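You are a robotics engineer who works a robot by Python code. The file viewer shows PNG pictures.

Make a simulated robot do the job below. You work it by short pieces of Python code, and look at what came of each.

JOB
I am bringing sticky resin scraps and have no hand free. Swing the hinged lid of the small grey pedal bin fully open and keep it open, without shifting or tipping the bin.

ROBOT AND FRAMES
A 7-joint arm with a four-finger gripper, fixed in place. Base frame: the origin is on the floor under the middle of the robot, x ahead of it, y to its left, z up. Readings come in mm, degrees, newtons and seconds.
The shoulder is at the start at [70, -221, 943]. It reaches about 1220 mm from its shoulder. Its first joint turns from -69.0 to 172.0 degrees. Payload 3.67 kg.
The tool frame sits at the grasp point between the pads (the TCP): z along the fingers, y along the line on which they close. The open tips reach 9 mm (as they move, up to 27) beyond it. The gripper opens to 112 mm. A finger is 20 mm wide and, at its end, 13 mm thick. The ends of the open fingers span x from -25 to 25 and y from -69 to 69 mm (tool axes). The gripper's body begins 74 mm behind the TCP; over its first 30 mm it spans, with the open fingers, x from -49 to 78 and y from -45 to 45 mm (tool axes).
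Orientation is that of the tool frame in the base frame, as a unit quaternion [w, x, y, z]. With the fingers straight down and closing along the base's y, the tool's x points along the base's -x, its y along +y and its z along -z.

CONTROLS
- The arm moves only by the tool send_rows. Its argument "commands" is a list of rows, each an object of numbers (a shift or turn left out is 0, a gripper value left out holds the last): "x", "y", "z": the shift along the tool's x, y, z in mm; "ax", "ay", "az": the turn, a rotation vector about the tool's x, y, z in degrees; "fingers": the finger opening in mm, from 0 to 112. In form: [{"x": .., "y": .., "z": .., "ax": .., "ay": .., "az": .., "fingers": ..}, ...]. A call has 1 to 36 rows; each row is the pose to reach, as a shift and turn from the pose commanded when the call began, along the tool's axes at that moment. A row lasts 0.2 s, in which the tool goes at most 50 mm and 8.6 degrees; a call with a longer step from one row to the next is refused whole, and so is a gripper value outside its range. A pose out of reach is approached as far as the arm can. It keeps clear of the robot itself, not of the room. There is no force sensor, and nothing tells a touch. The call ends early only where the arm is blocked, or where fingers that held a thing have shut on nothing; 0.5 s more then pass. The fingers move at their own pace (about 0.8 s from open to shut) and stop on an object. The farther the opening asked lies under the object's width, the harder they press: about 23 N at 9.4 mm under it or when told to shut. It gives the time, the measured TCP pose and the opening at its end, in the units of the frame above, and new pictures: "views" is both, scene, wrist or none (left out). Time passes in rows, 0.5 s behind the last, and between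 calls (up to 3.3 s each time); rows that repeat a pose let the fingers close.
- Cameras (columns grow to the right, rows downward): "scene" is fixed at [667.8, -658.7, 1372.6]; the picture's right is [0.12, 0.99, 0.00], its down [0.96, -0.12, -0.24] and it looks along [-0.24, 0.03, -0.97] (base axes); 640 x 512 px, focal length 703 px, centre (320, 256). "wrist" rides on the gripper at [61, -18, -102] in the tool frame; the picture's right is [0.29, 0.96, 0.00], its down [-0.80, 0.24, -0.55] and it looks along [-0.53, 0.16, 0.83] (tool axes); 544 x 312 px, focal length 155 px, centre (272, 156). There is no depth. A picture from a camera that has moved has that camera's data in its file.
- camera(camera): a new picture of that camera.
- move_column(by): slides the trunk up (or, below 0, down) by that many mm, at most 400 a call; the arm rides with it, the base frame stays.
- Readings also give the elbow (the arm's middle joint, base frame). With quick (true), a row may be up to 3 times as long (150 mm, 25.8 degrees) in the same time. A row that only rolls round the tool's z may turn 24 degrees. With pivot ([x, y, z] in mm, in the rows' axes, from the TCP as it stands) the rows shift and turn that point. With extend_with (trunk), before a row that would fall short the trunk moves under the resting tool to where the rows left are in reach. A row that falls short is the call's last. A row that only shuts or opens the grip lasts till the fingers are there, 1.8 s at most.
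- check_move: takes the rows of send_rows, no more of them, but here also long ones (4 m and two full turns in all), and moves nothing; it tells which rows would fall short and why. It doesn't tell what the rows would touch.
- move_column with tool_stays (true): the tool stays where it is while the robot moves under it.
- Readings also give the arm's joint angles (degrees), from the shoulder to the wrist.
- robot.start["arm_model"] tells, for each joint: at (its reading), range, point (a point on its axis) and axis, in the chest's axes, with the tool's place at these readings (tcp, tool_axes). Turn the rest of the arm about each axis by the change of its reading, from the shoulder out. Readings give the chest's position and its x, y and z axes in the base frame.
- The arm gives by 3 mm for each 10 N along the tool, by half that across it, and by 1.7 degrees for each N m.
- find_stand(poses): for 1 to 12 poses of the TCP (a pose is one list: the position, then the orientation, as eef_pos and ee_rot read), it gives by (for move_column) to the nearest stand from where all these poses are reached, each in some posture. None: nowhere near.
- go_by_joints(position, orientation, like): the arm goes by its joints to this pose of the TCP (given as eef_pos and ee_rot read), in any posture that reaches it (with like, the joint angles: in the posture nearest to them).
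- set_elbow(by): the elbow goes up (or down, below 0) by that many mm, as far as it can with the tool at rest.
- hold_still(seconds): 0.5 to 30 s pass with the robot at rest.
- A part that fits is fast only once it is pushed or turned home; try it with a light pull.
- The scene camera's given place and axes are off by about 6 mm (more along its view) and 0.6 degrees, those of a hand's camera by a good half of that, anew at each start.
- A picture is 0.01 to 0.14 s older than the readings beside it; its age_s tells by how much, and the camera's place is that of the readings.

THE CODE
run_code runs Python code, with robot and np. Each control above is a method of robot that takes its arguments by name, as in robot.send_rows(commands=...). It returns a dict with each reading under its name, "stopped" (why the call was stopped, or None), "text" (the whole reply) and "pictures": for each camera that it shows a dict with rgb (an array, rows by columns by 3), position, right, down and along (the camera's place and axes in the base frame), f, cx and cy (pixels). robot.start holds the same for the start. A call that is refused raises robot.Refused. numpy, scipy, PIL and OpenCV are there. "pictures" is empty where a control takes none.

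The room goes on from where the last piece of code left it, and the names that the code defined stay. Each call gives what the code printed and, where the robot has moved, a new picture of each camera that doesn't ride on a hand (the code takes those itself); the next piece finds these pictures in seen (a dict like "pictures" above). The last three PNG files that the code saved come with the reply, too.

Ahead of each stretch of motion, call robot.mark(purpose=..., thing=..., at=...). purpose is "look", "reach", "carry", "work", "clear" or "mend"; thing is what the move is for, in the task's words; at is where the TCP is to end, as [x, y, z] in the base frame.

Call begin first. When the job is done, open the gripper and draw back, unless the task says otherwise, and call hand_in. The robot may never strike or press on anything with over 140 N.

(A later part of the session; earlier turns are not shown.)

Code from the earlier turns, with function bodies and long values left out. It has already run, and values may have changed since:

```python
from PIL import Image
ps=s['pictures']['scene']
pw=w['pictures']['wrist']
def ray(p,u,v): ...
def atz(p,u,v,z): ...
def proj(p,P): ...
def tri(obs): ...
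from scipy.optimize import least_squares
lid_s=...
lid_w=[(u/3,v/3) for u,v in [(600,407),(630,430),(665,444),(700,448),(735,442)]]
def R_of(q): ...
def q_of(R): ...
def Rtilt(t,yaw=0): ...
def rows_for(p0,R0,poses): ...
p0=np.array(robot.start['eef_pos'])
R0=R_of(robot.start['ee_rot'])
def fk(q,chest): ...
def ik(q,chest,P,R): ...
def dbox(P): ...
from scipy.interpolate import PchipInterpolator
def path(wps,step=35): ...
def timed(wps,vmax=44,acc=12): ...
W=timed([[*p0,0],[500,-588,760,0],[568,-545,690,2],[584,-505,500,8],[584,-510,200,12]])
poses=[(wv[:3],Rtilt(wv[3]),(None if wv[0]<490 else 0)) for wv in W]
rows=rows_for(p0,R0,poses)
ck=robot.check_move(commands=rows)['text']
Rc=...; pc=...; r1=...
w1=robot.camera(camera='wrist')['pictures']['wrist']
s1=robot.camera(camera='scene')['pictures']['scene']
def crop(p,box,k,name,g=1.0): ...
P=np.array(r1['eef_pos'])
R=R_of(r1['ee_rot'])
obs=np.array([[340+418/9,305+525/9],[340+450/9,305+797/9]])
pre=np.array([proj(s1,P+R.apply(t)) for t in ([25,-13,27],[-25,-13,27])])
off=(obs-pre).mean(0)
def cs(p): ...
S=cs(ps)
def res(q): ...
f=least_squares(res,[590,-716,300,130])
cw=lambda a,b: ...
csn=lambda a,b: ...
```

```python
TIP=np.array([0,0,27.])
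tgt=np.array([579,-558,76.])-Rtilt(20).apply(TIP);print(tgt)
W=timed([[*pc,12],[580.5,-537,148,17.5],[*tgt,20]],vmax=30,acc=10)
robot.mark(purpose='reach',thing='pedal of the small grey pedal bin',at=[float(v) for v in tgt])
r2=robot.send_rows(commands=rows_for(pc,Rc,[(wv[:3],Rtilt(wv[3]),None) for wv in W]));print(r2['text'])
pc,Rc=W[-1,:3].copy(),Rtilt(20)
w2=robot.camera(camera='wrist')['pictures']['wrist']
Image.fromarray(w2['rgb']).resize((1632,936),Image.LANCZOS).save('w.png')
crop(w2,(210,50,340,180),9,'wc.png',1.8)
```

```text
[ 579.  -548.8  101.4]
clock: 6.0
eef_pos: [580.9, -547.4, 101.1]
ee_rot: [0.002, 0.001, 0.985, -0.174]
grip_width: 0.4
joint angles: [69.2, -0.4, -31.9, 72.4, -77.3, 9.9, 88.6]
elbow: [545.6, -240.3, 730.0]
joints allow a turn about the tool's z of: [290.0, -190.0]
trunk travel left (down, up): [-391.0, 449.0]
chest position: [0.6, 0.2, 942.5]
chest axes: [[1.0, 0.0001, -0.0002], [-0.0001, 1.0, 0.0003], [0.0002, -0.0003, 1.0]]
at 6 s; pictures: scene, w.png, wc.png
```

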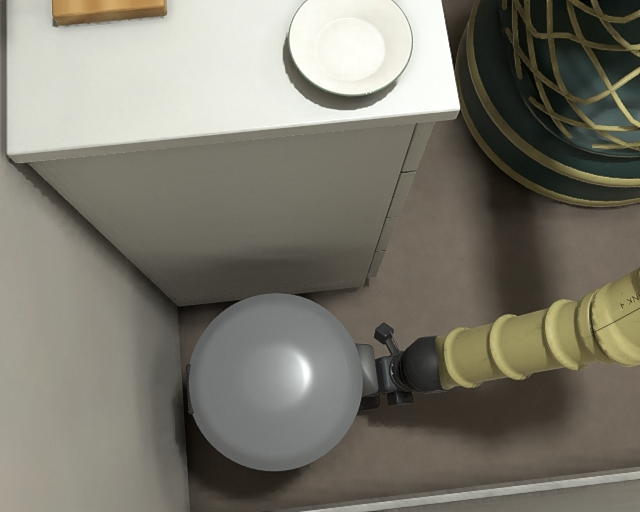

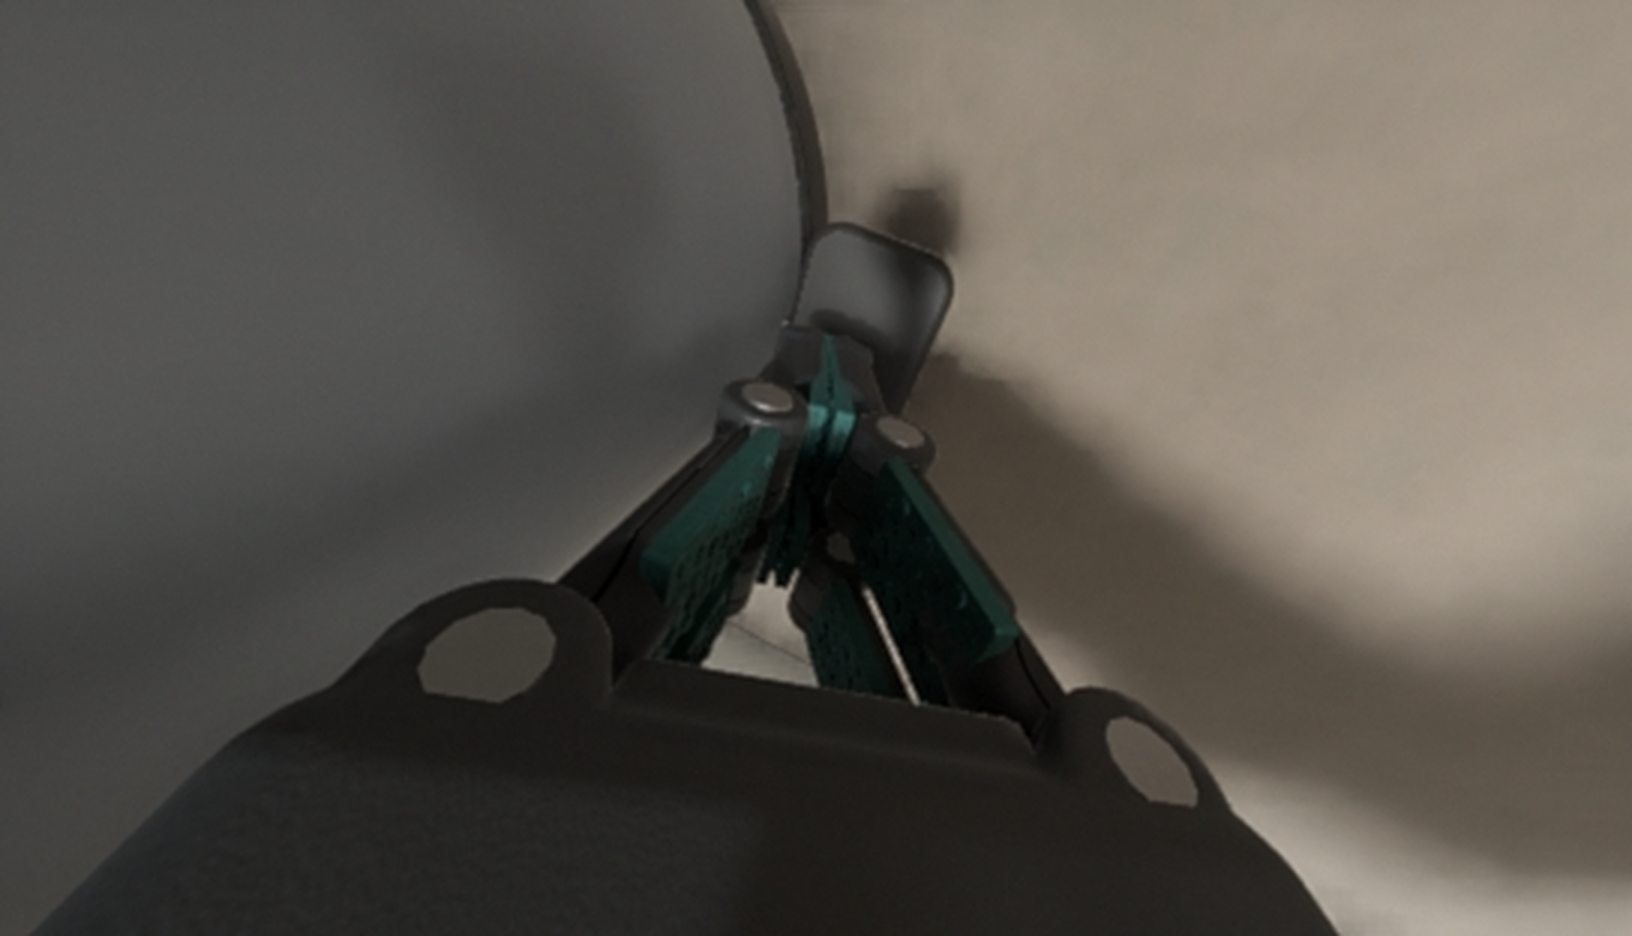

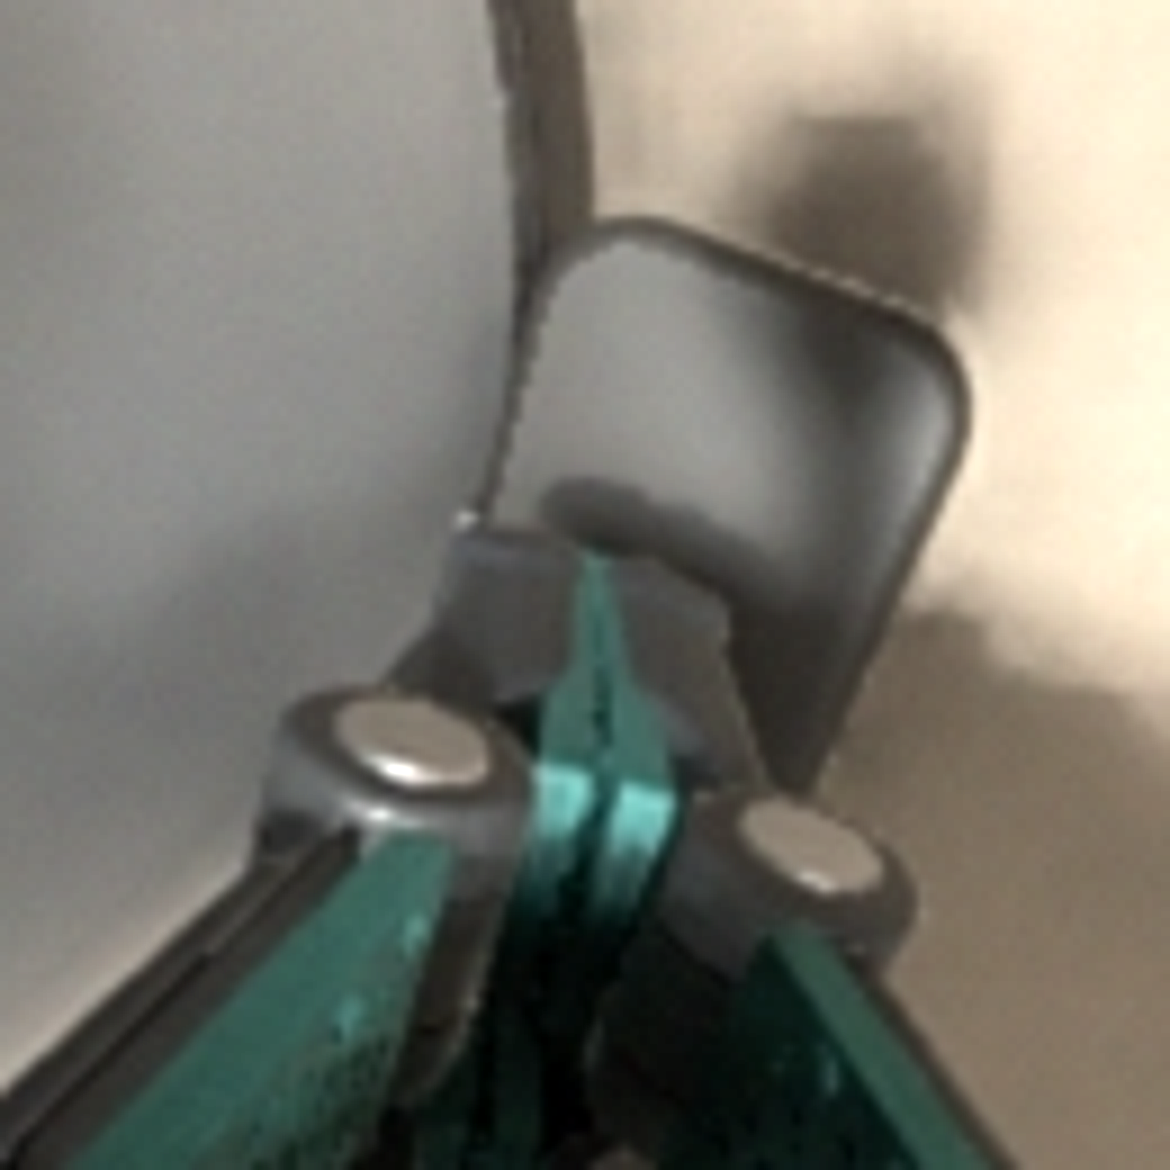

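```python
cw2=lambda a,b:(210+a/9,50+b/9)
for z in (30,40,45,50,55,60):
    print(z,'front',atz(w1,*cw(728,740),z)[:2],atz(w1,*cw(825,400),z)[:2],'|',atz(w2,*cw2(825,770),z)[:2],atz(w2,*cw2(950,500),z)[:2],
      'back',atz(w1,*cw(478,370),z)[:2],'|',atz(w2,*cw2(522,410),z)[:2],
      'near',atz(w1,*cw(700,235),z)[:2],'|',atz(w2,*cw2(800,268),z)[:2],'lever',atz(w1,*cw(437,460),z)[:2],'|',atz(w2,*cw2(468,513),z)[:2])
print(tri([(w1,*cw(437,460)),(w2,*cw2(468,513))]))
print(tri([(w1,*cw(820,298)),(w2,*cw2(953,348))]))
print(robot.check_move(commands=rows_for(pc,Rc,[(pc+[0,3,-d],Rc,None) for d in (20,40,65)]))['text'])
```

```text
30 front [ 596.6 -534.5] [ 546.6 -535.6] | [ 586.5 -533.3] [ 550.  -532.9] back [ 558.3 -585.9] | [ 558.7 -586. ] near [ 532.5 -559. ] | [ 532.9 -558.9] lever [ 571.9 -589.3] | [ 573.4 -589.5]
40 front [ 593.9 -533.4] [ 545.7 -534.5] | [ 582.6 -533.1] [ 548.1 -532.7] back [ 557. -583.] | [ 556.3 -582.8] near [ 532.2 -557.1] | [ 532.1 -557.2] lever [ 570.2 -586.2] | [ 570.2 -586. ]
45 front [ 592.5 -532.9] [ 545.3 -534. ] | [ 580.6 -533. ] [ 547.2 -532.6] back [ 556.3 -581.5] | [ 555.2 -581.2] near [ 532.  -556.1] | [ 531.6 -556.4] lever [ 569.3 -584.7] | [ 568.6 -584.3]
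50 front [ 591.2 -532.4] [ 544.9 -533.4] | [ 578.7 -532.9] [ 546.3 -532.5] back [ 555.7 -580. ] | [ 554.  -579.6] near [ 531.8 -555.1] | [ 531.2 -555.5] lever [ 568.4 -583.2] | [ 567.  -582.6]
55 front [ 589.8 -531.9] [ 544.4 -532.9] | [ 576.7 -532.8] [ 545.4 -532.4] back [ 555.  -578.6] | [ 552.8 -577.9] near [ 531.7 -554.2] | [ 530.8 -554.7] lever [ 567.5 -581.7] | [ 565.4 -580.9]
60 front [ 588.5 -531.4] [ 544.  -532.4] | [ 574.7 -532.7] [ 544.4 -532.3] back [ 554.4 -577.1] | [ 551.7 -576.3] near [ 531.5 -553.2] | [ 530.3 -553.8] lever [ 566.6 -580.2] | [ 563.9 -579.2]
(array([ 570.2, -586.1,   40.1]), [array([0.1, 0.1]), array([-0.1, -0.1])])
(array([ 534.3, -539.1,   39.1]), [array([ 0.1, -0.1]), array([-0.2,  0.1])])
every row is in reach
at 6 s; pictures: scene
```

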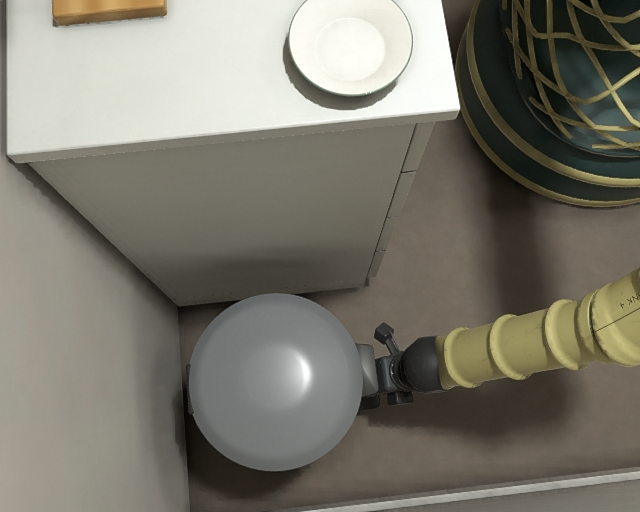

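```python
robot.mark(purpose='work',thing='pedal of the small grey pedal bin',at=[579,-548,54])
zs=[94,84,76,71,67.5,64,60.5,57,54]
r3=robot.send_rows(commands=rows_for(pc,Rc,[([579,-548,z],Rc,None) for z in zs]));print(r3['text'])
pc=np.array([579,-548,54.])
w3=robot.camera(camera='wrist')['pictures']['wrist'];s3=robot.camera(camera='scene')['pictures']['scene']
crop(w3,(210,50,340,180),9,'wc.png',1.8);crop(s3,(130,270,450,500),4,'sc.png',1.3)
```

```text
clock: 8.3
eef_pos: [579.2, -546.2, 57.5]
ee_rot: [-0.002, 0.0, 0.985, -0.174]
grip_width: 0.4
joint angles: [63.8, 0.1, -33.0, 64.9, -92.4, 10.0, 106.5]
elbow: [523.6, -244.0, 685.0]
joints allow a turn about the tool's z of: [60.0, -330.0]
trunk travel left (down, up): [-391.0, 449.0]
chest position: [0.1, 0.5, 942.7]
chest axes: [[1.0, -0.0001, 0.0004], [0.0001, 1.0, -0.0002], [-0.0004, 0.0002, 1.0]]
at 8 s; pictures: scene, wc.png, sc.png
```

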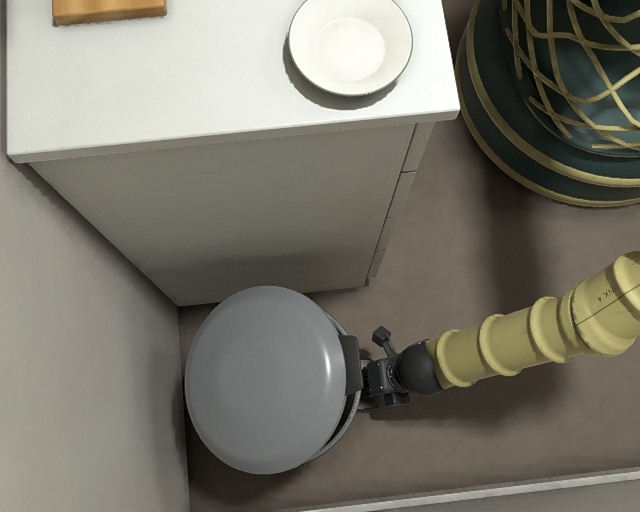

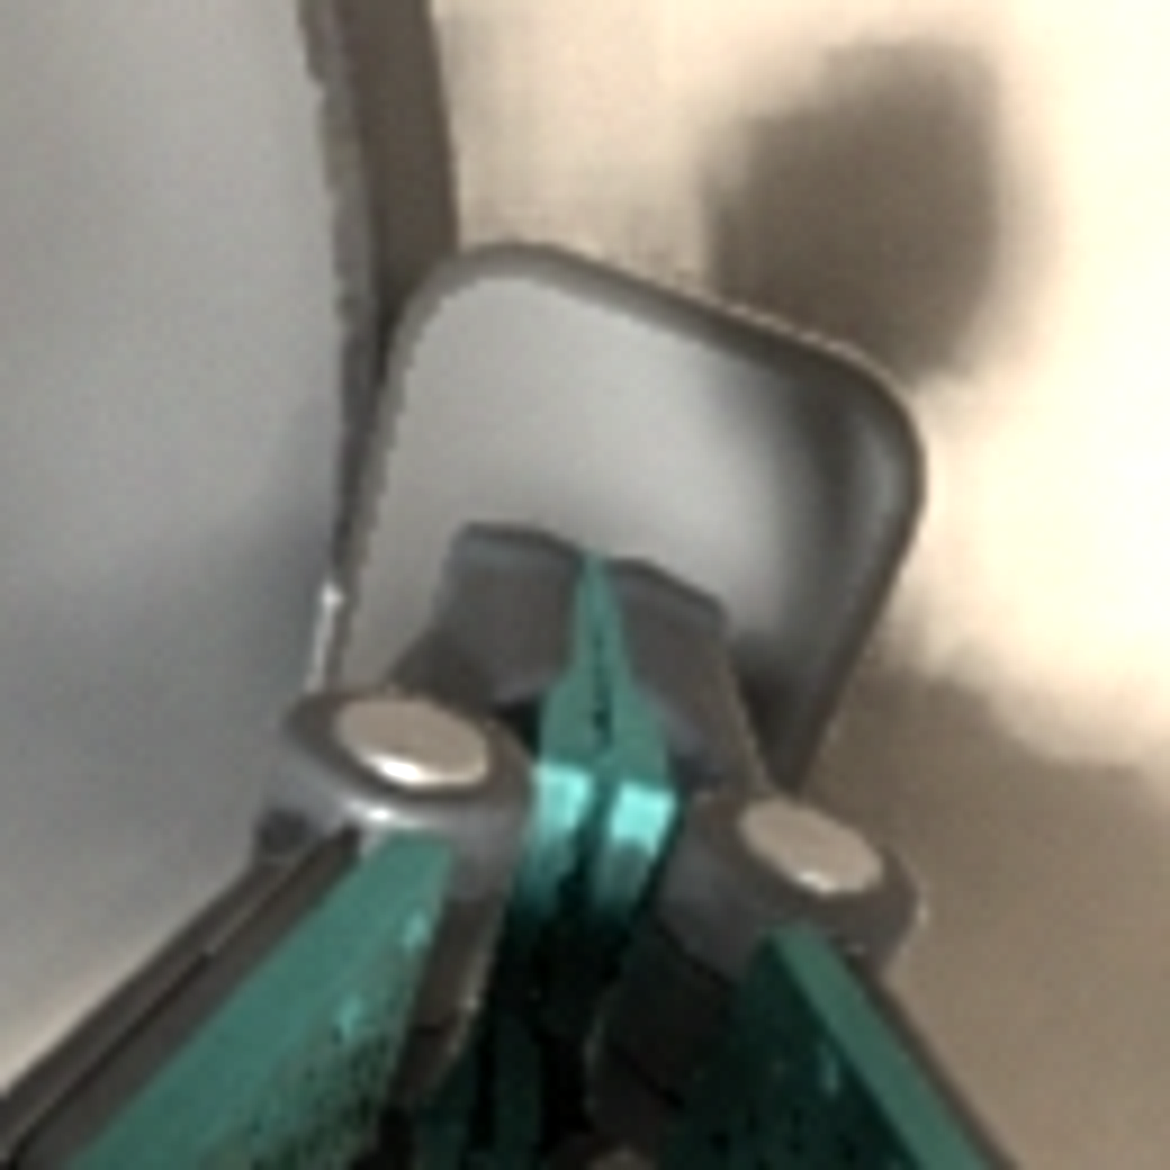

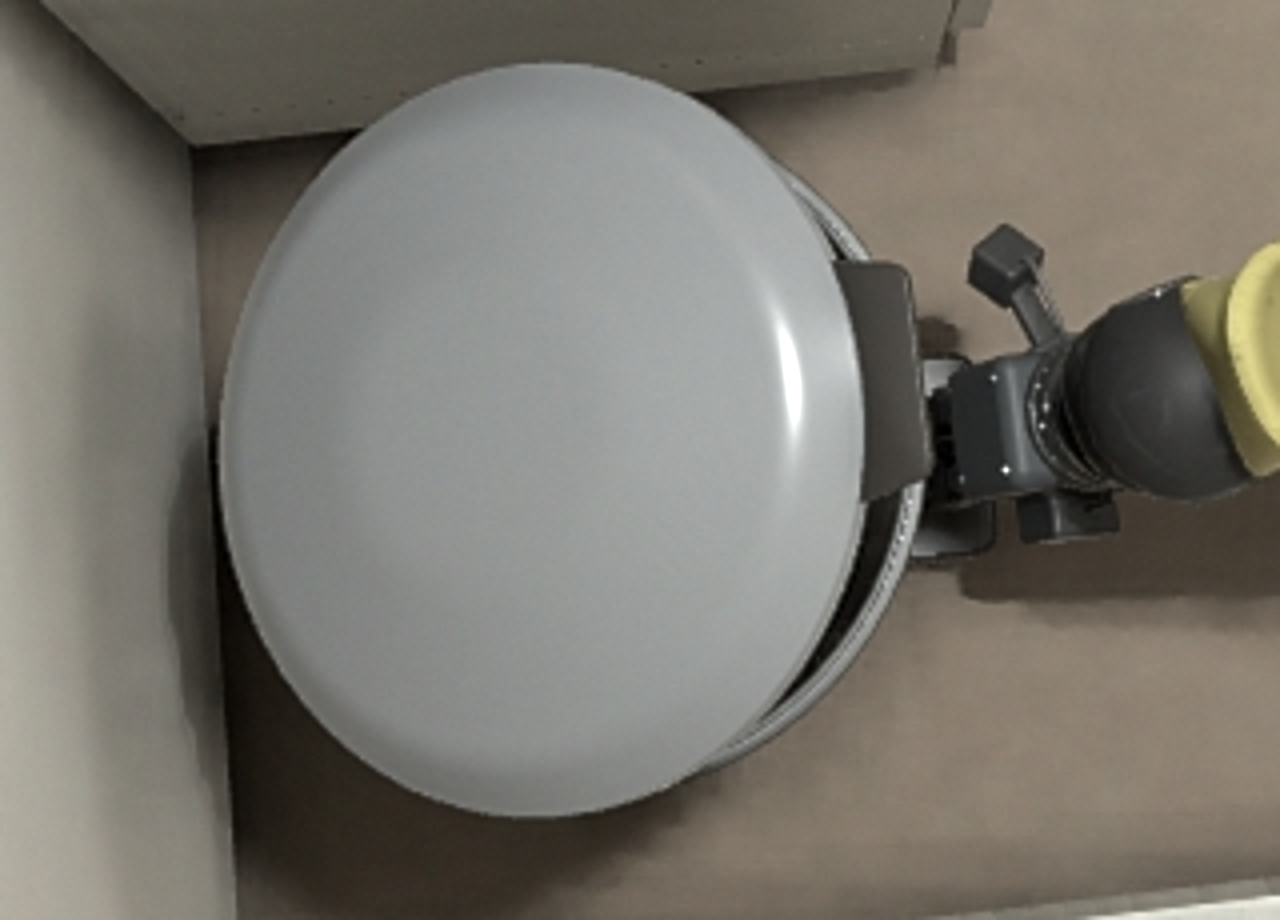

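```python
def lid_angle(uv,zh=350):
    H=atz(S,190,389,zh);T=atz(S,375.8,368.5,zh);d=T-H;L=np.linalg.norm(d);d/=L
    a=np.radians(np.arange(0,120,.2));e=[np.linalg.norm(proj(S,H+L*(d*np.cos(t)+np.array([0,0,1])*np.sin(t)))-uv) for t in a]
    return round(float(np.degrees(a[np.argmin(e)])),1),round(min(e),1),H,L
for zh in (320,350,380): print(lid_angle(np.array([130+920/4,270+372/4]),zh))
for z in (20,25,30,35):
    print(z,'front',atz(w3,*cw2(915,540),z)[:2],atz(w3,*cw2(815,765),z)[:2],'back',atz(w3,*cw2(372,450),z)[:2],'near',atz(w3,*cw2(720,298),z)[:2],'lever',atz(w3,*cw2(335,585),z)[:2])
```

```text
(27.4, np.float64(1.3), array([ 574.4, -837.3,  320. ]), np.float64(276.7242282198009))
(27.4, np.float64(1.3), array([ 577. , -832.2,  350. ]), np.float64(268.8373511092233))
(27.4, np.float64(1.3), array([ 579.7, -827.1,  380. ]), np.float64(260.95047399864563))
20 front [ 546.8 -533.3] [ 571.8 -533.4] back [ 558.8 -589.8] near [ 533.1 -559.1] lever [ 574.5 -590.7]
25 front [ 545.8 -533.2] [ 569.9 -533.3] back [ 557.3 -587.7] near [ 532.5 -558. ] lever [ 572.5 -588.5]
30 front [ 544.8 -533. ] [ 568.  -533.1] back [ 555.9 -585.6] near [ 532. -557.] lever [ 570.4 -586.4]
35 front [ 543.7 -532.9] [ 566.1 -533. ] back [ 554.4 -583.4] near [ 531.4 -555.9] lever [ 568.4 -584.2]
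at 8 s; pictures: none, as the robot has not moved
```

```python
robot.mark(purpose='work',thing='pedal of the small grey pedal bin',at=[579,-549,38])
zs=np.linspace(54,38,7)[1:];ys=np.linspace(-548,-549,7)[1:]
r4=robot.send_rows(commands=rows_for(pc,Rc,[([579,y,z],Rc,None) for y,z in zip(ys,zs)]));print(r4['text'])
pc=np.array([579,-549,38.])
w4=robot.camera(camera='wrist')['pictures']['wrist'];s4=robot.camera(camera='scene')['pictures']['scene']
crop(w4,(210,50,340,180),9,'wc.png',1.8);crop(s4,(130,270,450,500),4,'sc.png',1.3)
```

```text
clock: 9.7
eef_pos: [579.2, -548.2, 41.0]
ee_rot: [-0.002, 0.001, 0.985, -0.174]
grip_width: 0.4
joint angles: [60.9, -0.6, -35.9, 61.6, -95.2, 11.6, 112.7]
elbow: [511.7, -238.0, 663.0]
joints allow a turn about the tool's z of: [60.0, -330.0]
trunk travel left (down, up): [-391.0, 449.0]
chest position: [0.3, 0.4, 942.7]
chest axes: [[1.0, -0.0001, 0.0002], [0.0001, 1.0, 0.0], [-0.0002, 0.0, 1.0]]
at 10 s; pictures: scene, wc.png, sc.png
```

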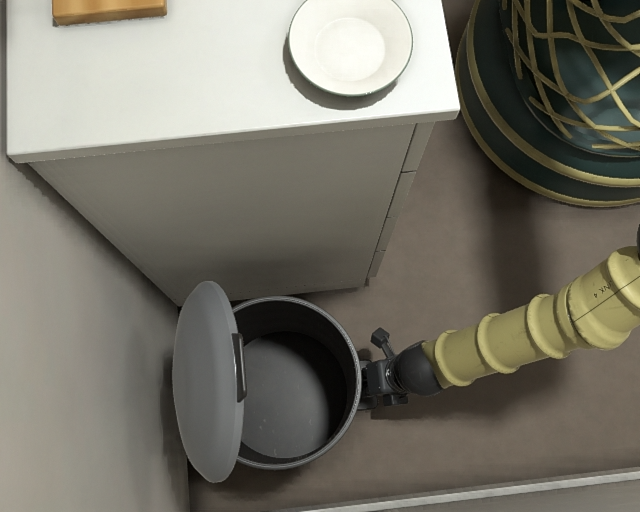

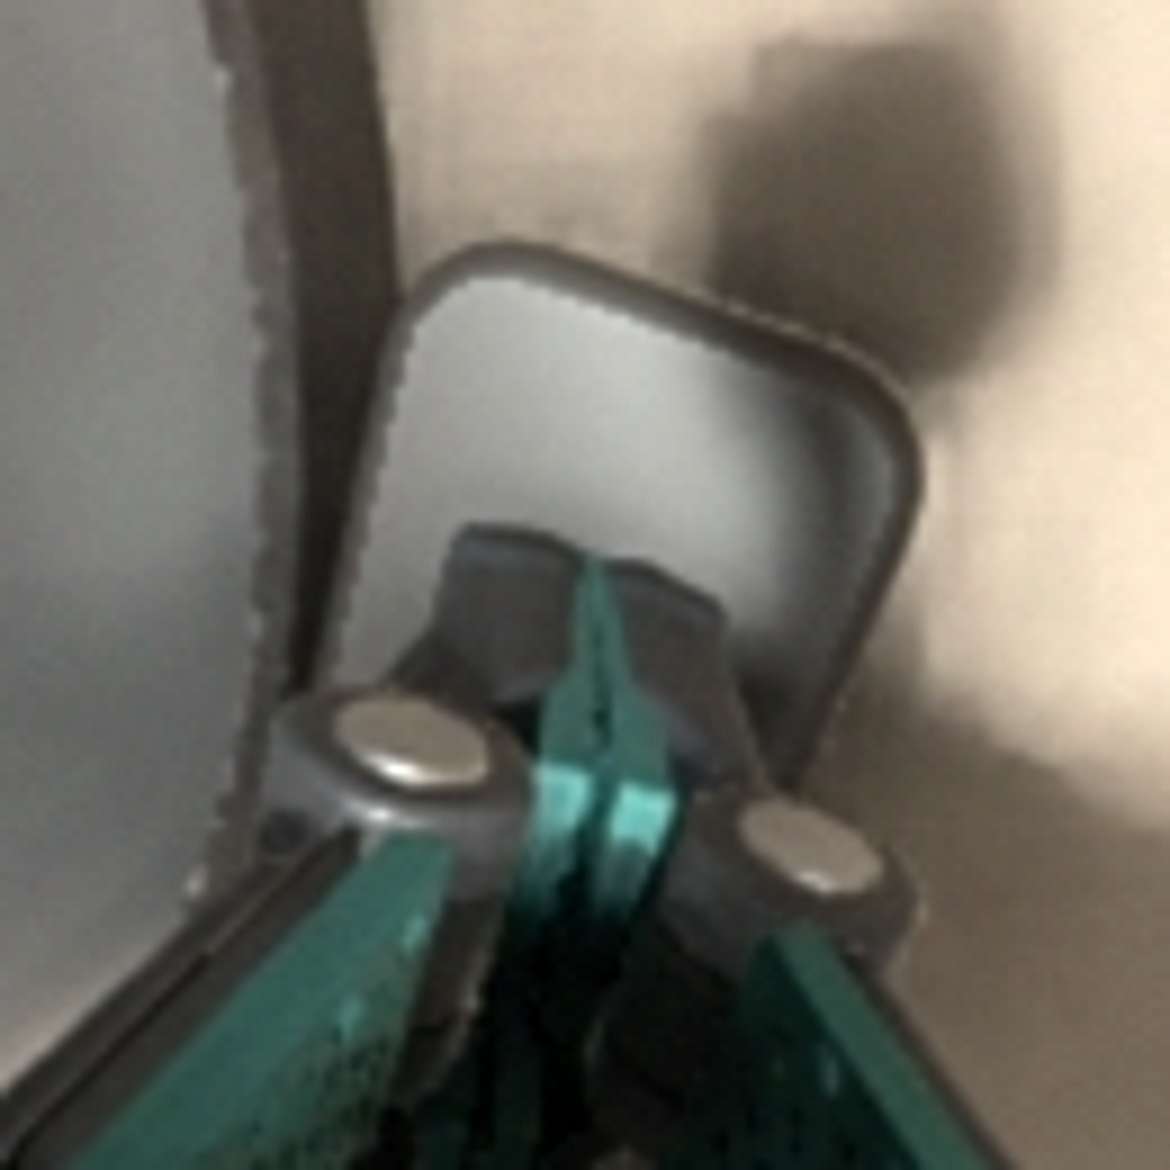

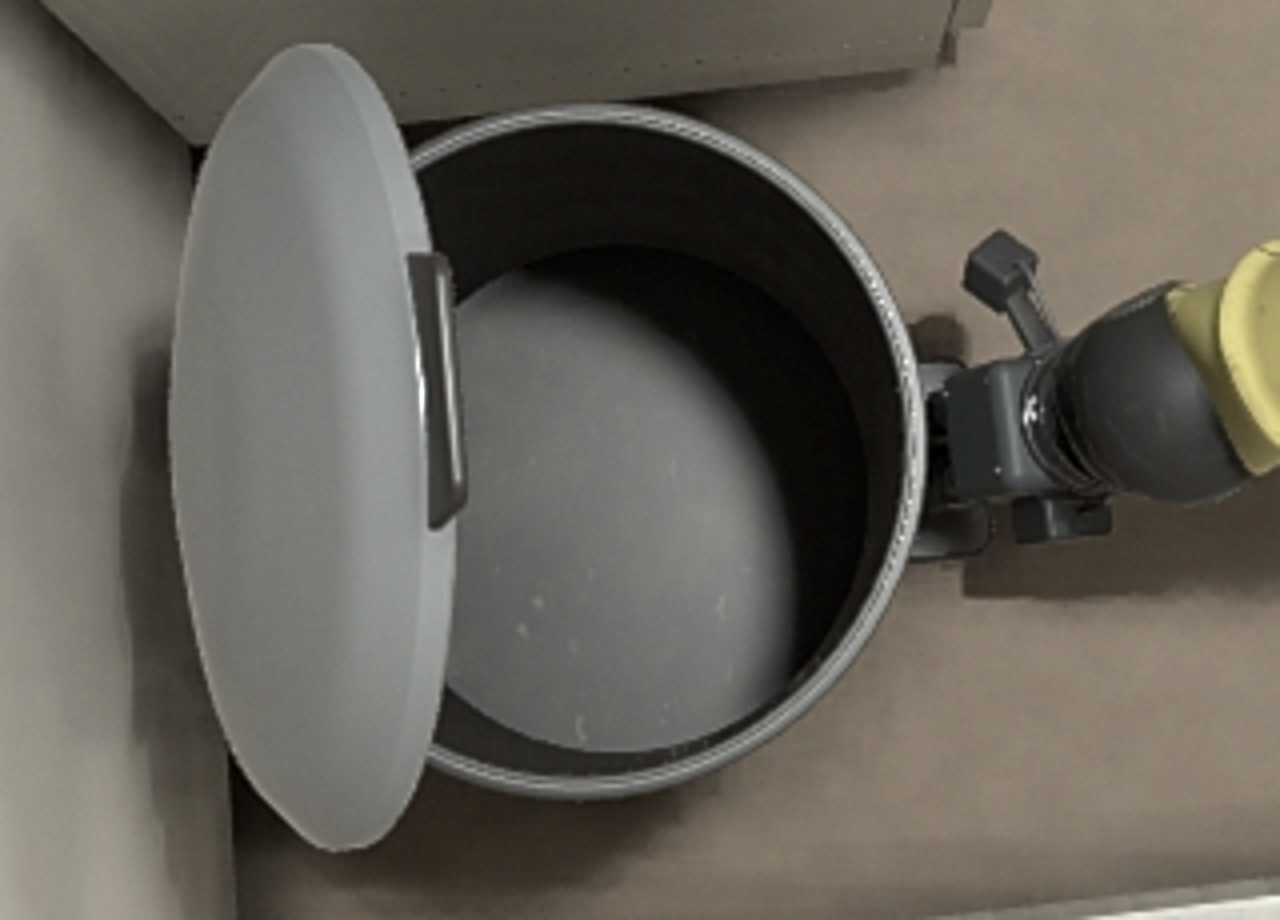

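```python
print('before',lid_angle(np.array([130+456/4,270+385/4])))
robot.mark(purpose='work',thing='pedal of the small grey pedal bin',at=[579,-549.5,32])
r5=robot.send_rows(commands=rows_for(pc,Rc,[([579,y,z],Rc,None) for y,z in ((-549.2,36),(-549.4,34),(-549.5,32))]));print(r5['text'])
pc=np.array([579,-549.5,32.])
w5=robot.camera(camera='wrist')['pictures']['wrist'];s5=robot.camera(camera='scene')['pictures']['scene']
crop(w5,(210,50,340,180),9,'wc.png',1.8);crop(s5,(130,270,450,500),4,'sc.png',1.3)
```

```text
before (67.6, np.float64(3.1), array([ 577. , -832.2,  350. ]), np.float64(268.8373511092233))
clock: 10.5
eef_pos: [578.6, -548.6, 41.8]
ee_rot: [-0.002, 0.001, 0.985, -0.174]
grip_width: 0.4
joint angles: [60.5, -0.6, -36.2, 61.2, -95.5, 11.8, 113.3]
elbow: [506.6, -235.0, 660.4]
joints allow a turn about the tool's z of: [60.0, -330.0]
trunk travel left (down, up): [-391.0, 449.0]
chest position: [-1.8, 0.0, 943.3]
chest axes: [[1.0, 0.0001, 0.001], [-0.0001, 1.0, -0.0008], [-0.001, 0.0008, 1.0]]
at 11 s; pictures: scene, wc.png, sc.png
```

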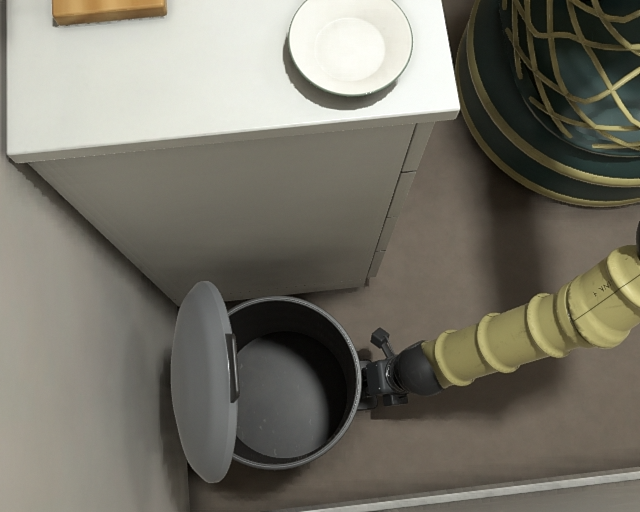

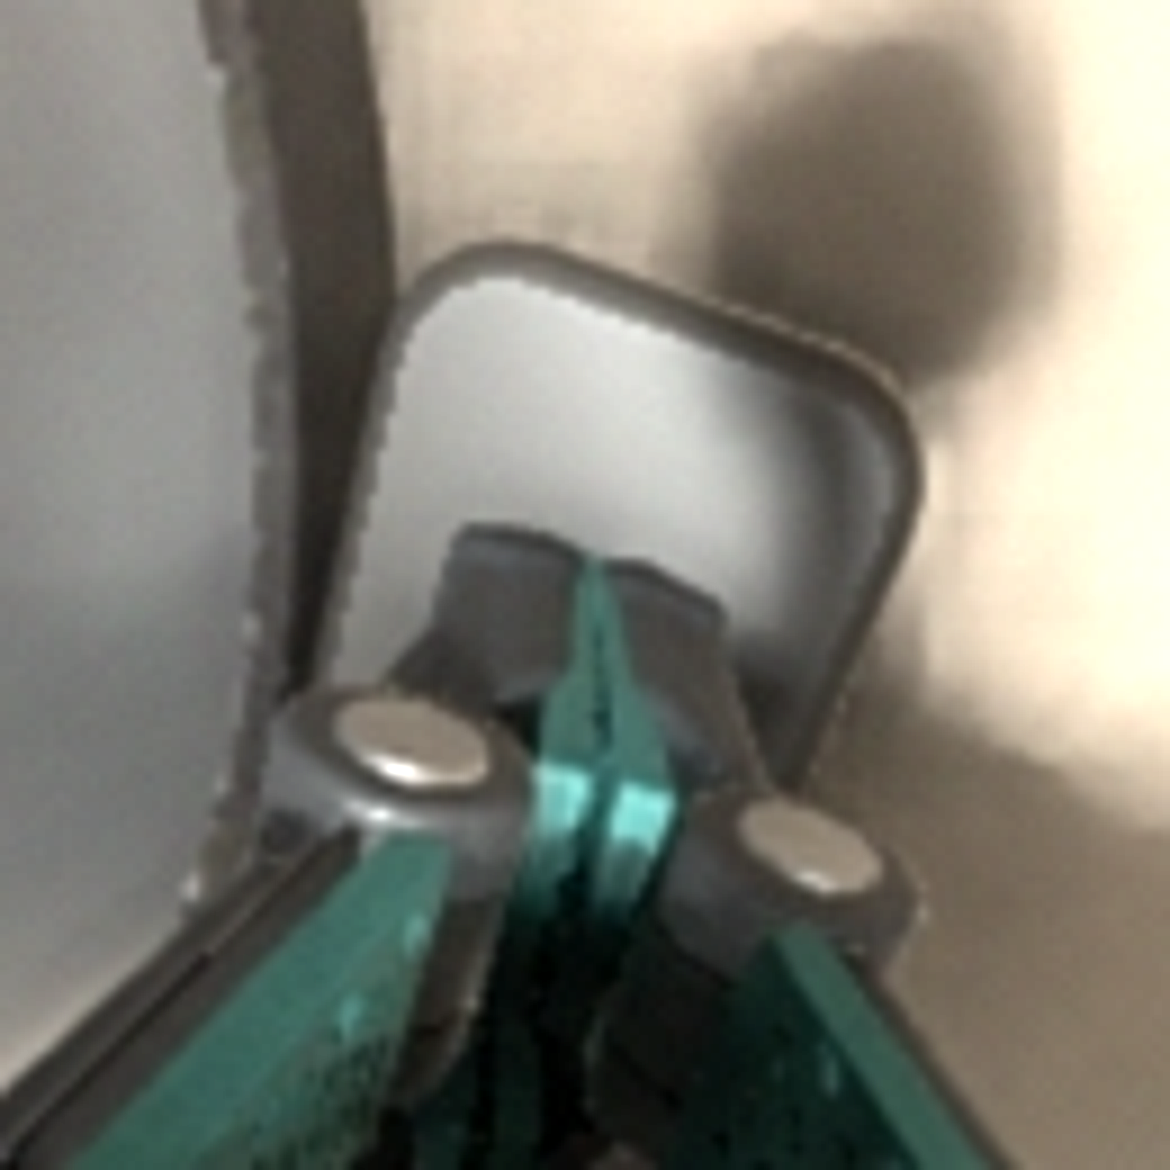

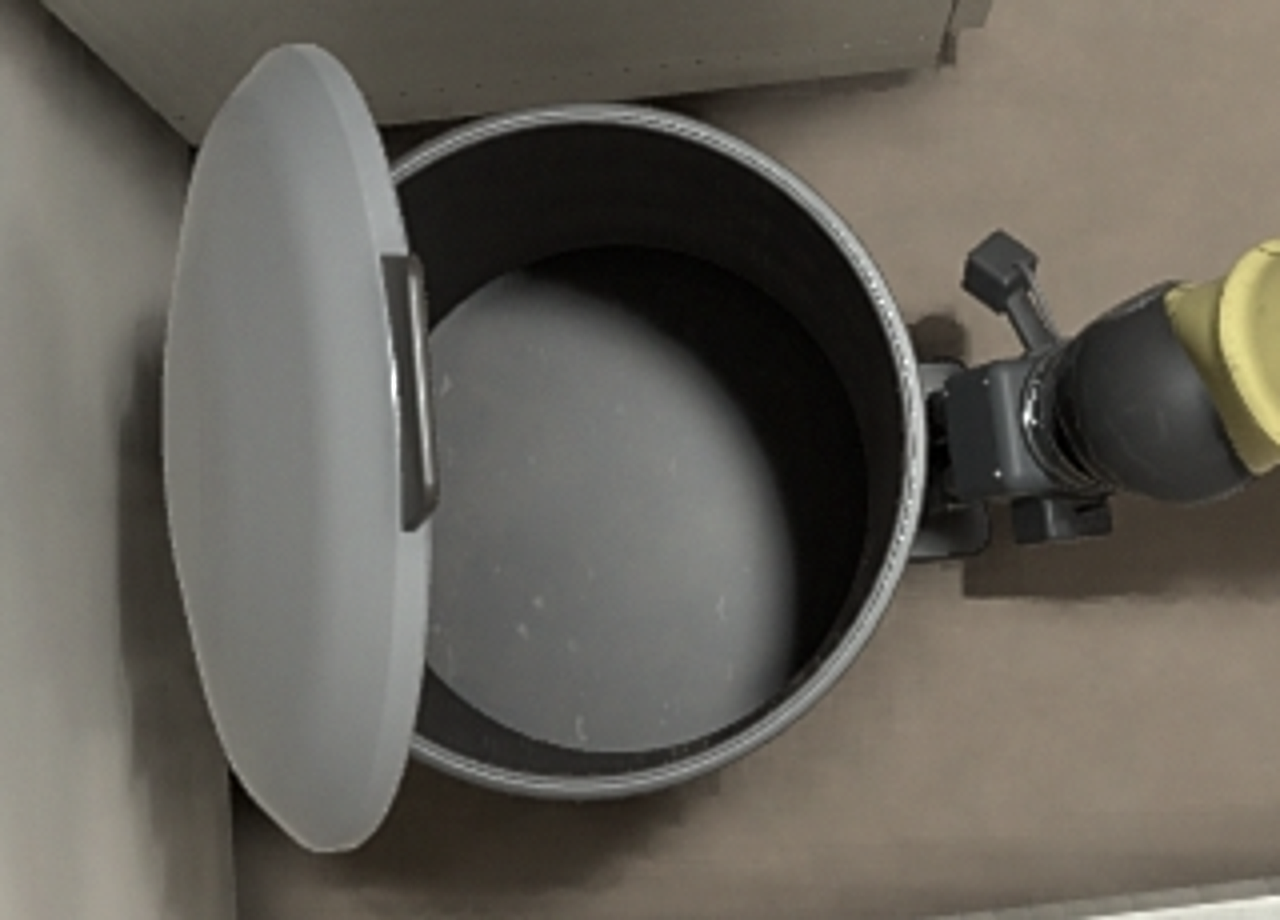

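```python
s6=robot.camera(camera='scene')['pictures']['scene'];w6=robot.camera(camera='wrist')['pictures']['wrist']
print('now',lid_angle(np.array([130+428/4,270+385/4])))
import cv2
g=lambda p:cv2.cvtColor(p['rgb'],cv2.COLOR_RGB2GRAY).astype(np.float32)
print('lid drift',cv2.phaseCorrelate(g(s5)[320:416,208:256],g(s6)[320:416,208:256]))
print('rim shift',cv2.phaseCorrelate(g(s4)[400:480,280:360],g(s6)[400:480,280:360]))
crop(s6,(155,270,275,495),6,'a.png',1.5)
crop(s1,(165,340,235,440),12,'b.png',2.0)
Image.fromarray(w6['rgb']).resize((1632,936),Image.LANCZOS).point(lambda x:min(255,int(x*1.5))).save('w.png')
```

```text
now (69.2, np.float64(2.6), array([ 577. , -832.2,  350. ]), np.float64(268.8373511092233))
lid drift ((0.010588900416522051, 0.02870297431849167), 1.008083878705899)
rim shift ((0.003687891415516731, 0.0100541594841701), 0.9879738332703709)
at 11 s; pictures: a.png, b.png, w.png
```

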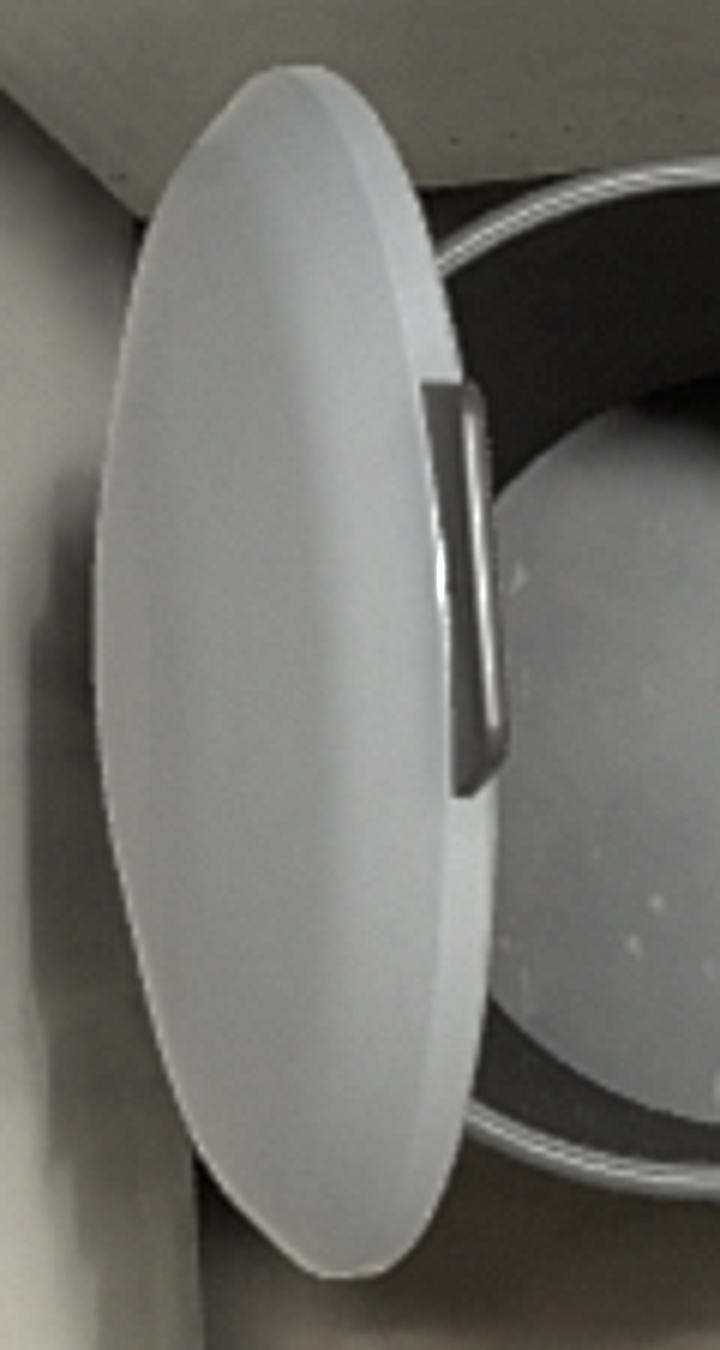

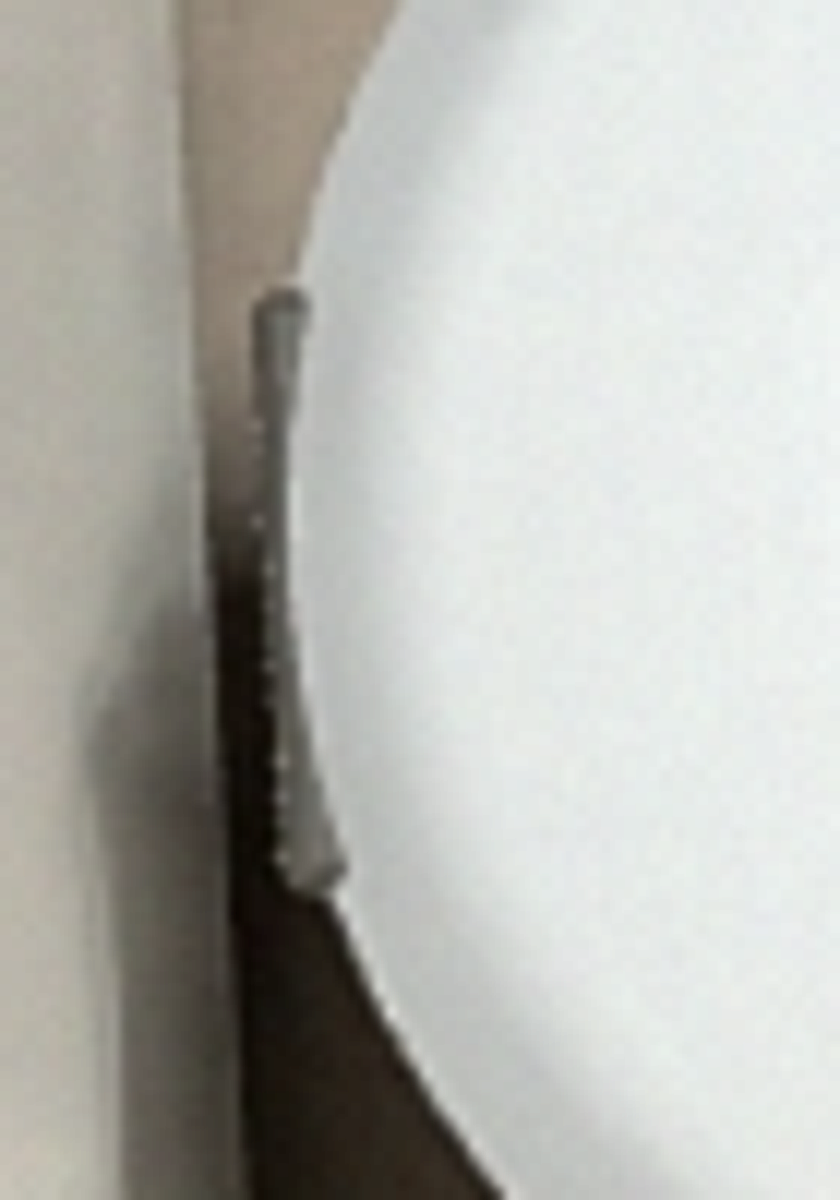

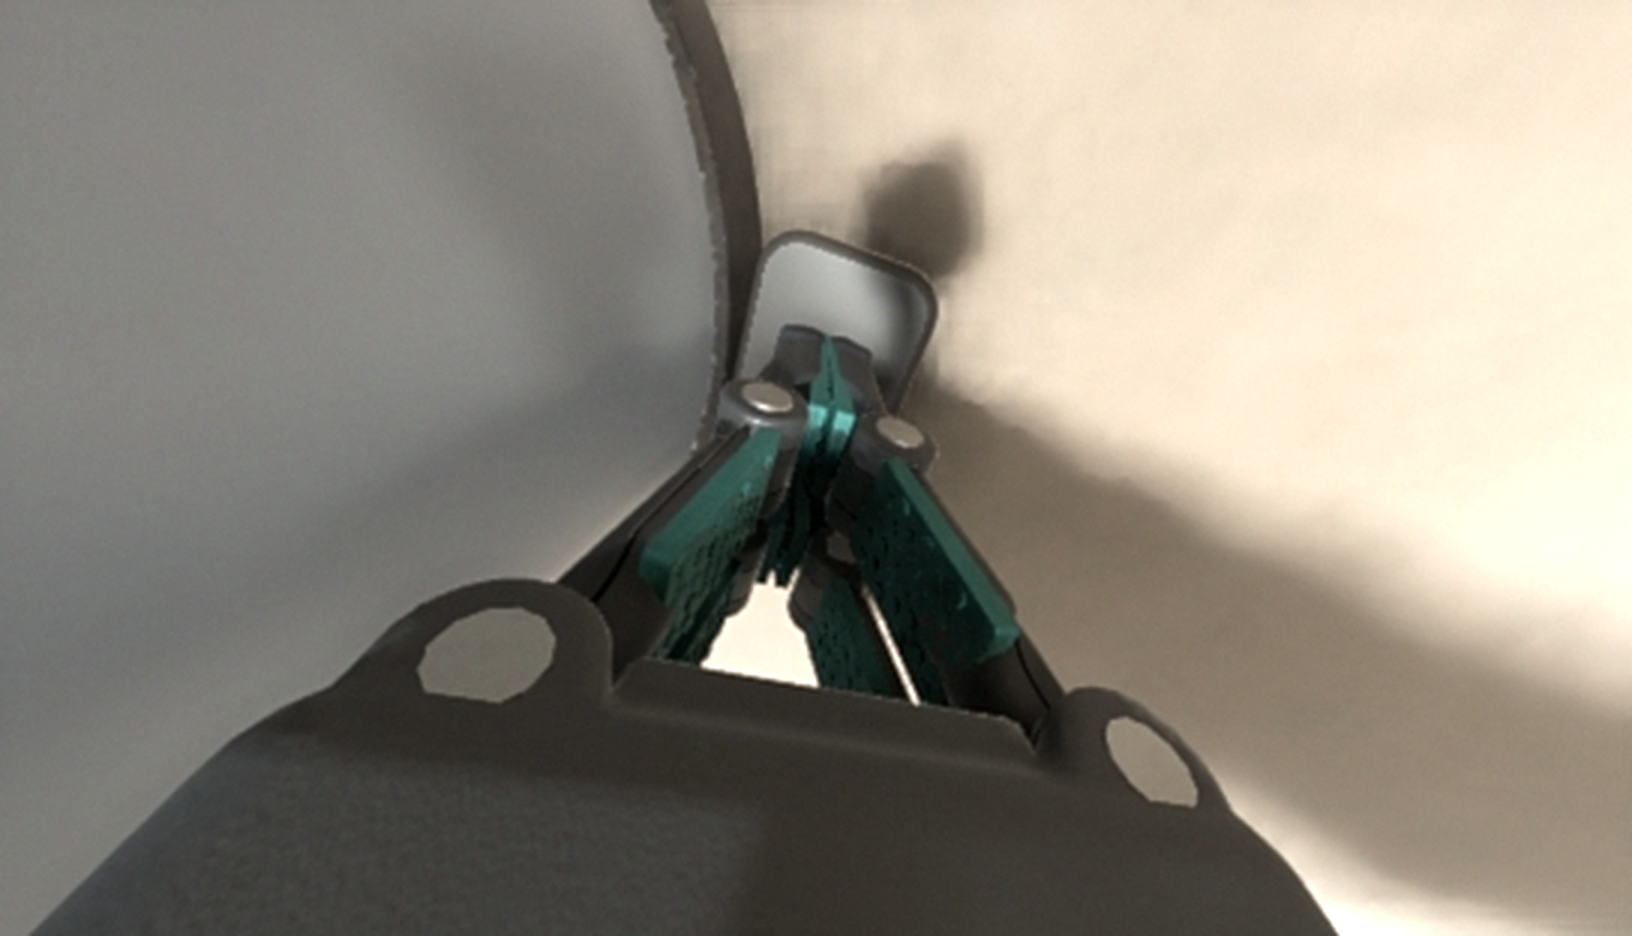

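```python
robot.mark(purpose='work',thing='pedal of the small grey pedal bin',at=[579,-548,54])
r7=robot.send_rows(commands=rows_for(pc,Rc,[([579,-549,41],Rc,None),([579,-548,54],Rc,None)]),views='both');print(r7['text'])
pc=np.array([579,-548,54.])
s7=r7['pictures']['scene'];w7=r7['pictures']['wrist'];print(s7['age_s'],w7['age_s'])
crop(w7,(210,50,340,180),9,'wc.png',1.8);crop(s7,(130,270,450,500),4,'sc.png',1.3)
```

```text
clock: 11.3
eef_pos: [581.0, -549.2, 54.4]
ee_rot: [0.0, 0.001, 0.985, -0.174]
grip_width: 0.4
joint angles: [63.4, 0.1, -33.4, 64.3, -91.8, 10.1, 106.4]
elbow: [521.4, -243.7, 680.2]
joints allow a turn about the tool's z of: [60.0, -330.0]
trunk travel left (down, up): [-391.0, 449.0]
chest position: [-0.1, 0.8, 941.6]
chest axes: [[1.0, 0.0, -0.0001], [0.0, 1.0, 0.0003], [0.0001, -0.0003, 1.0]]
0.066 0.044
at 11 s; pictures: scene, wc.png, sc.png
```

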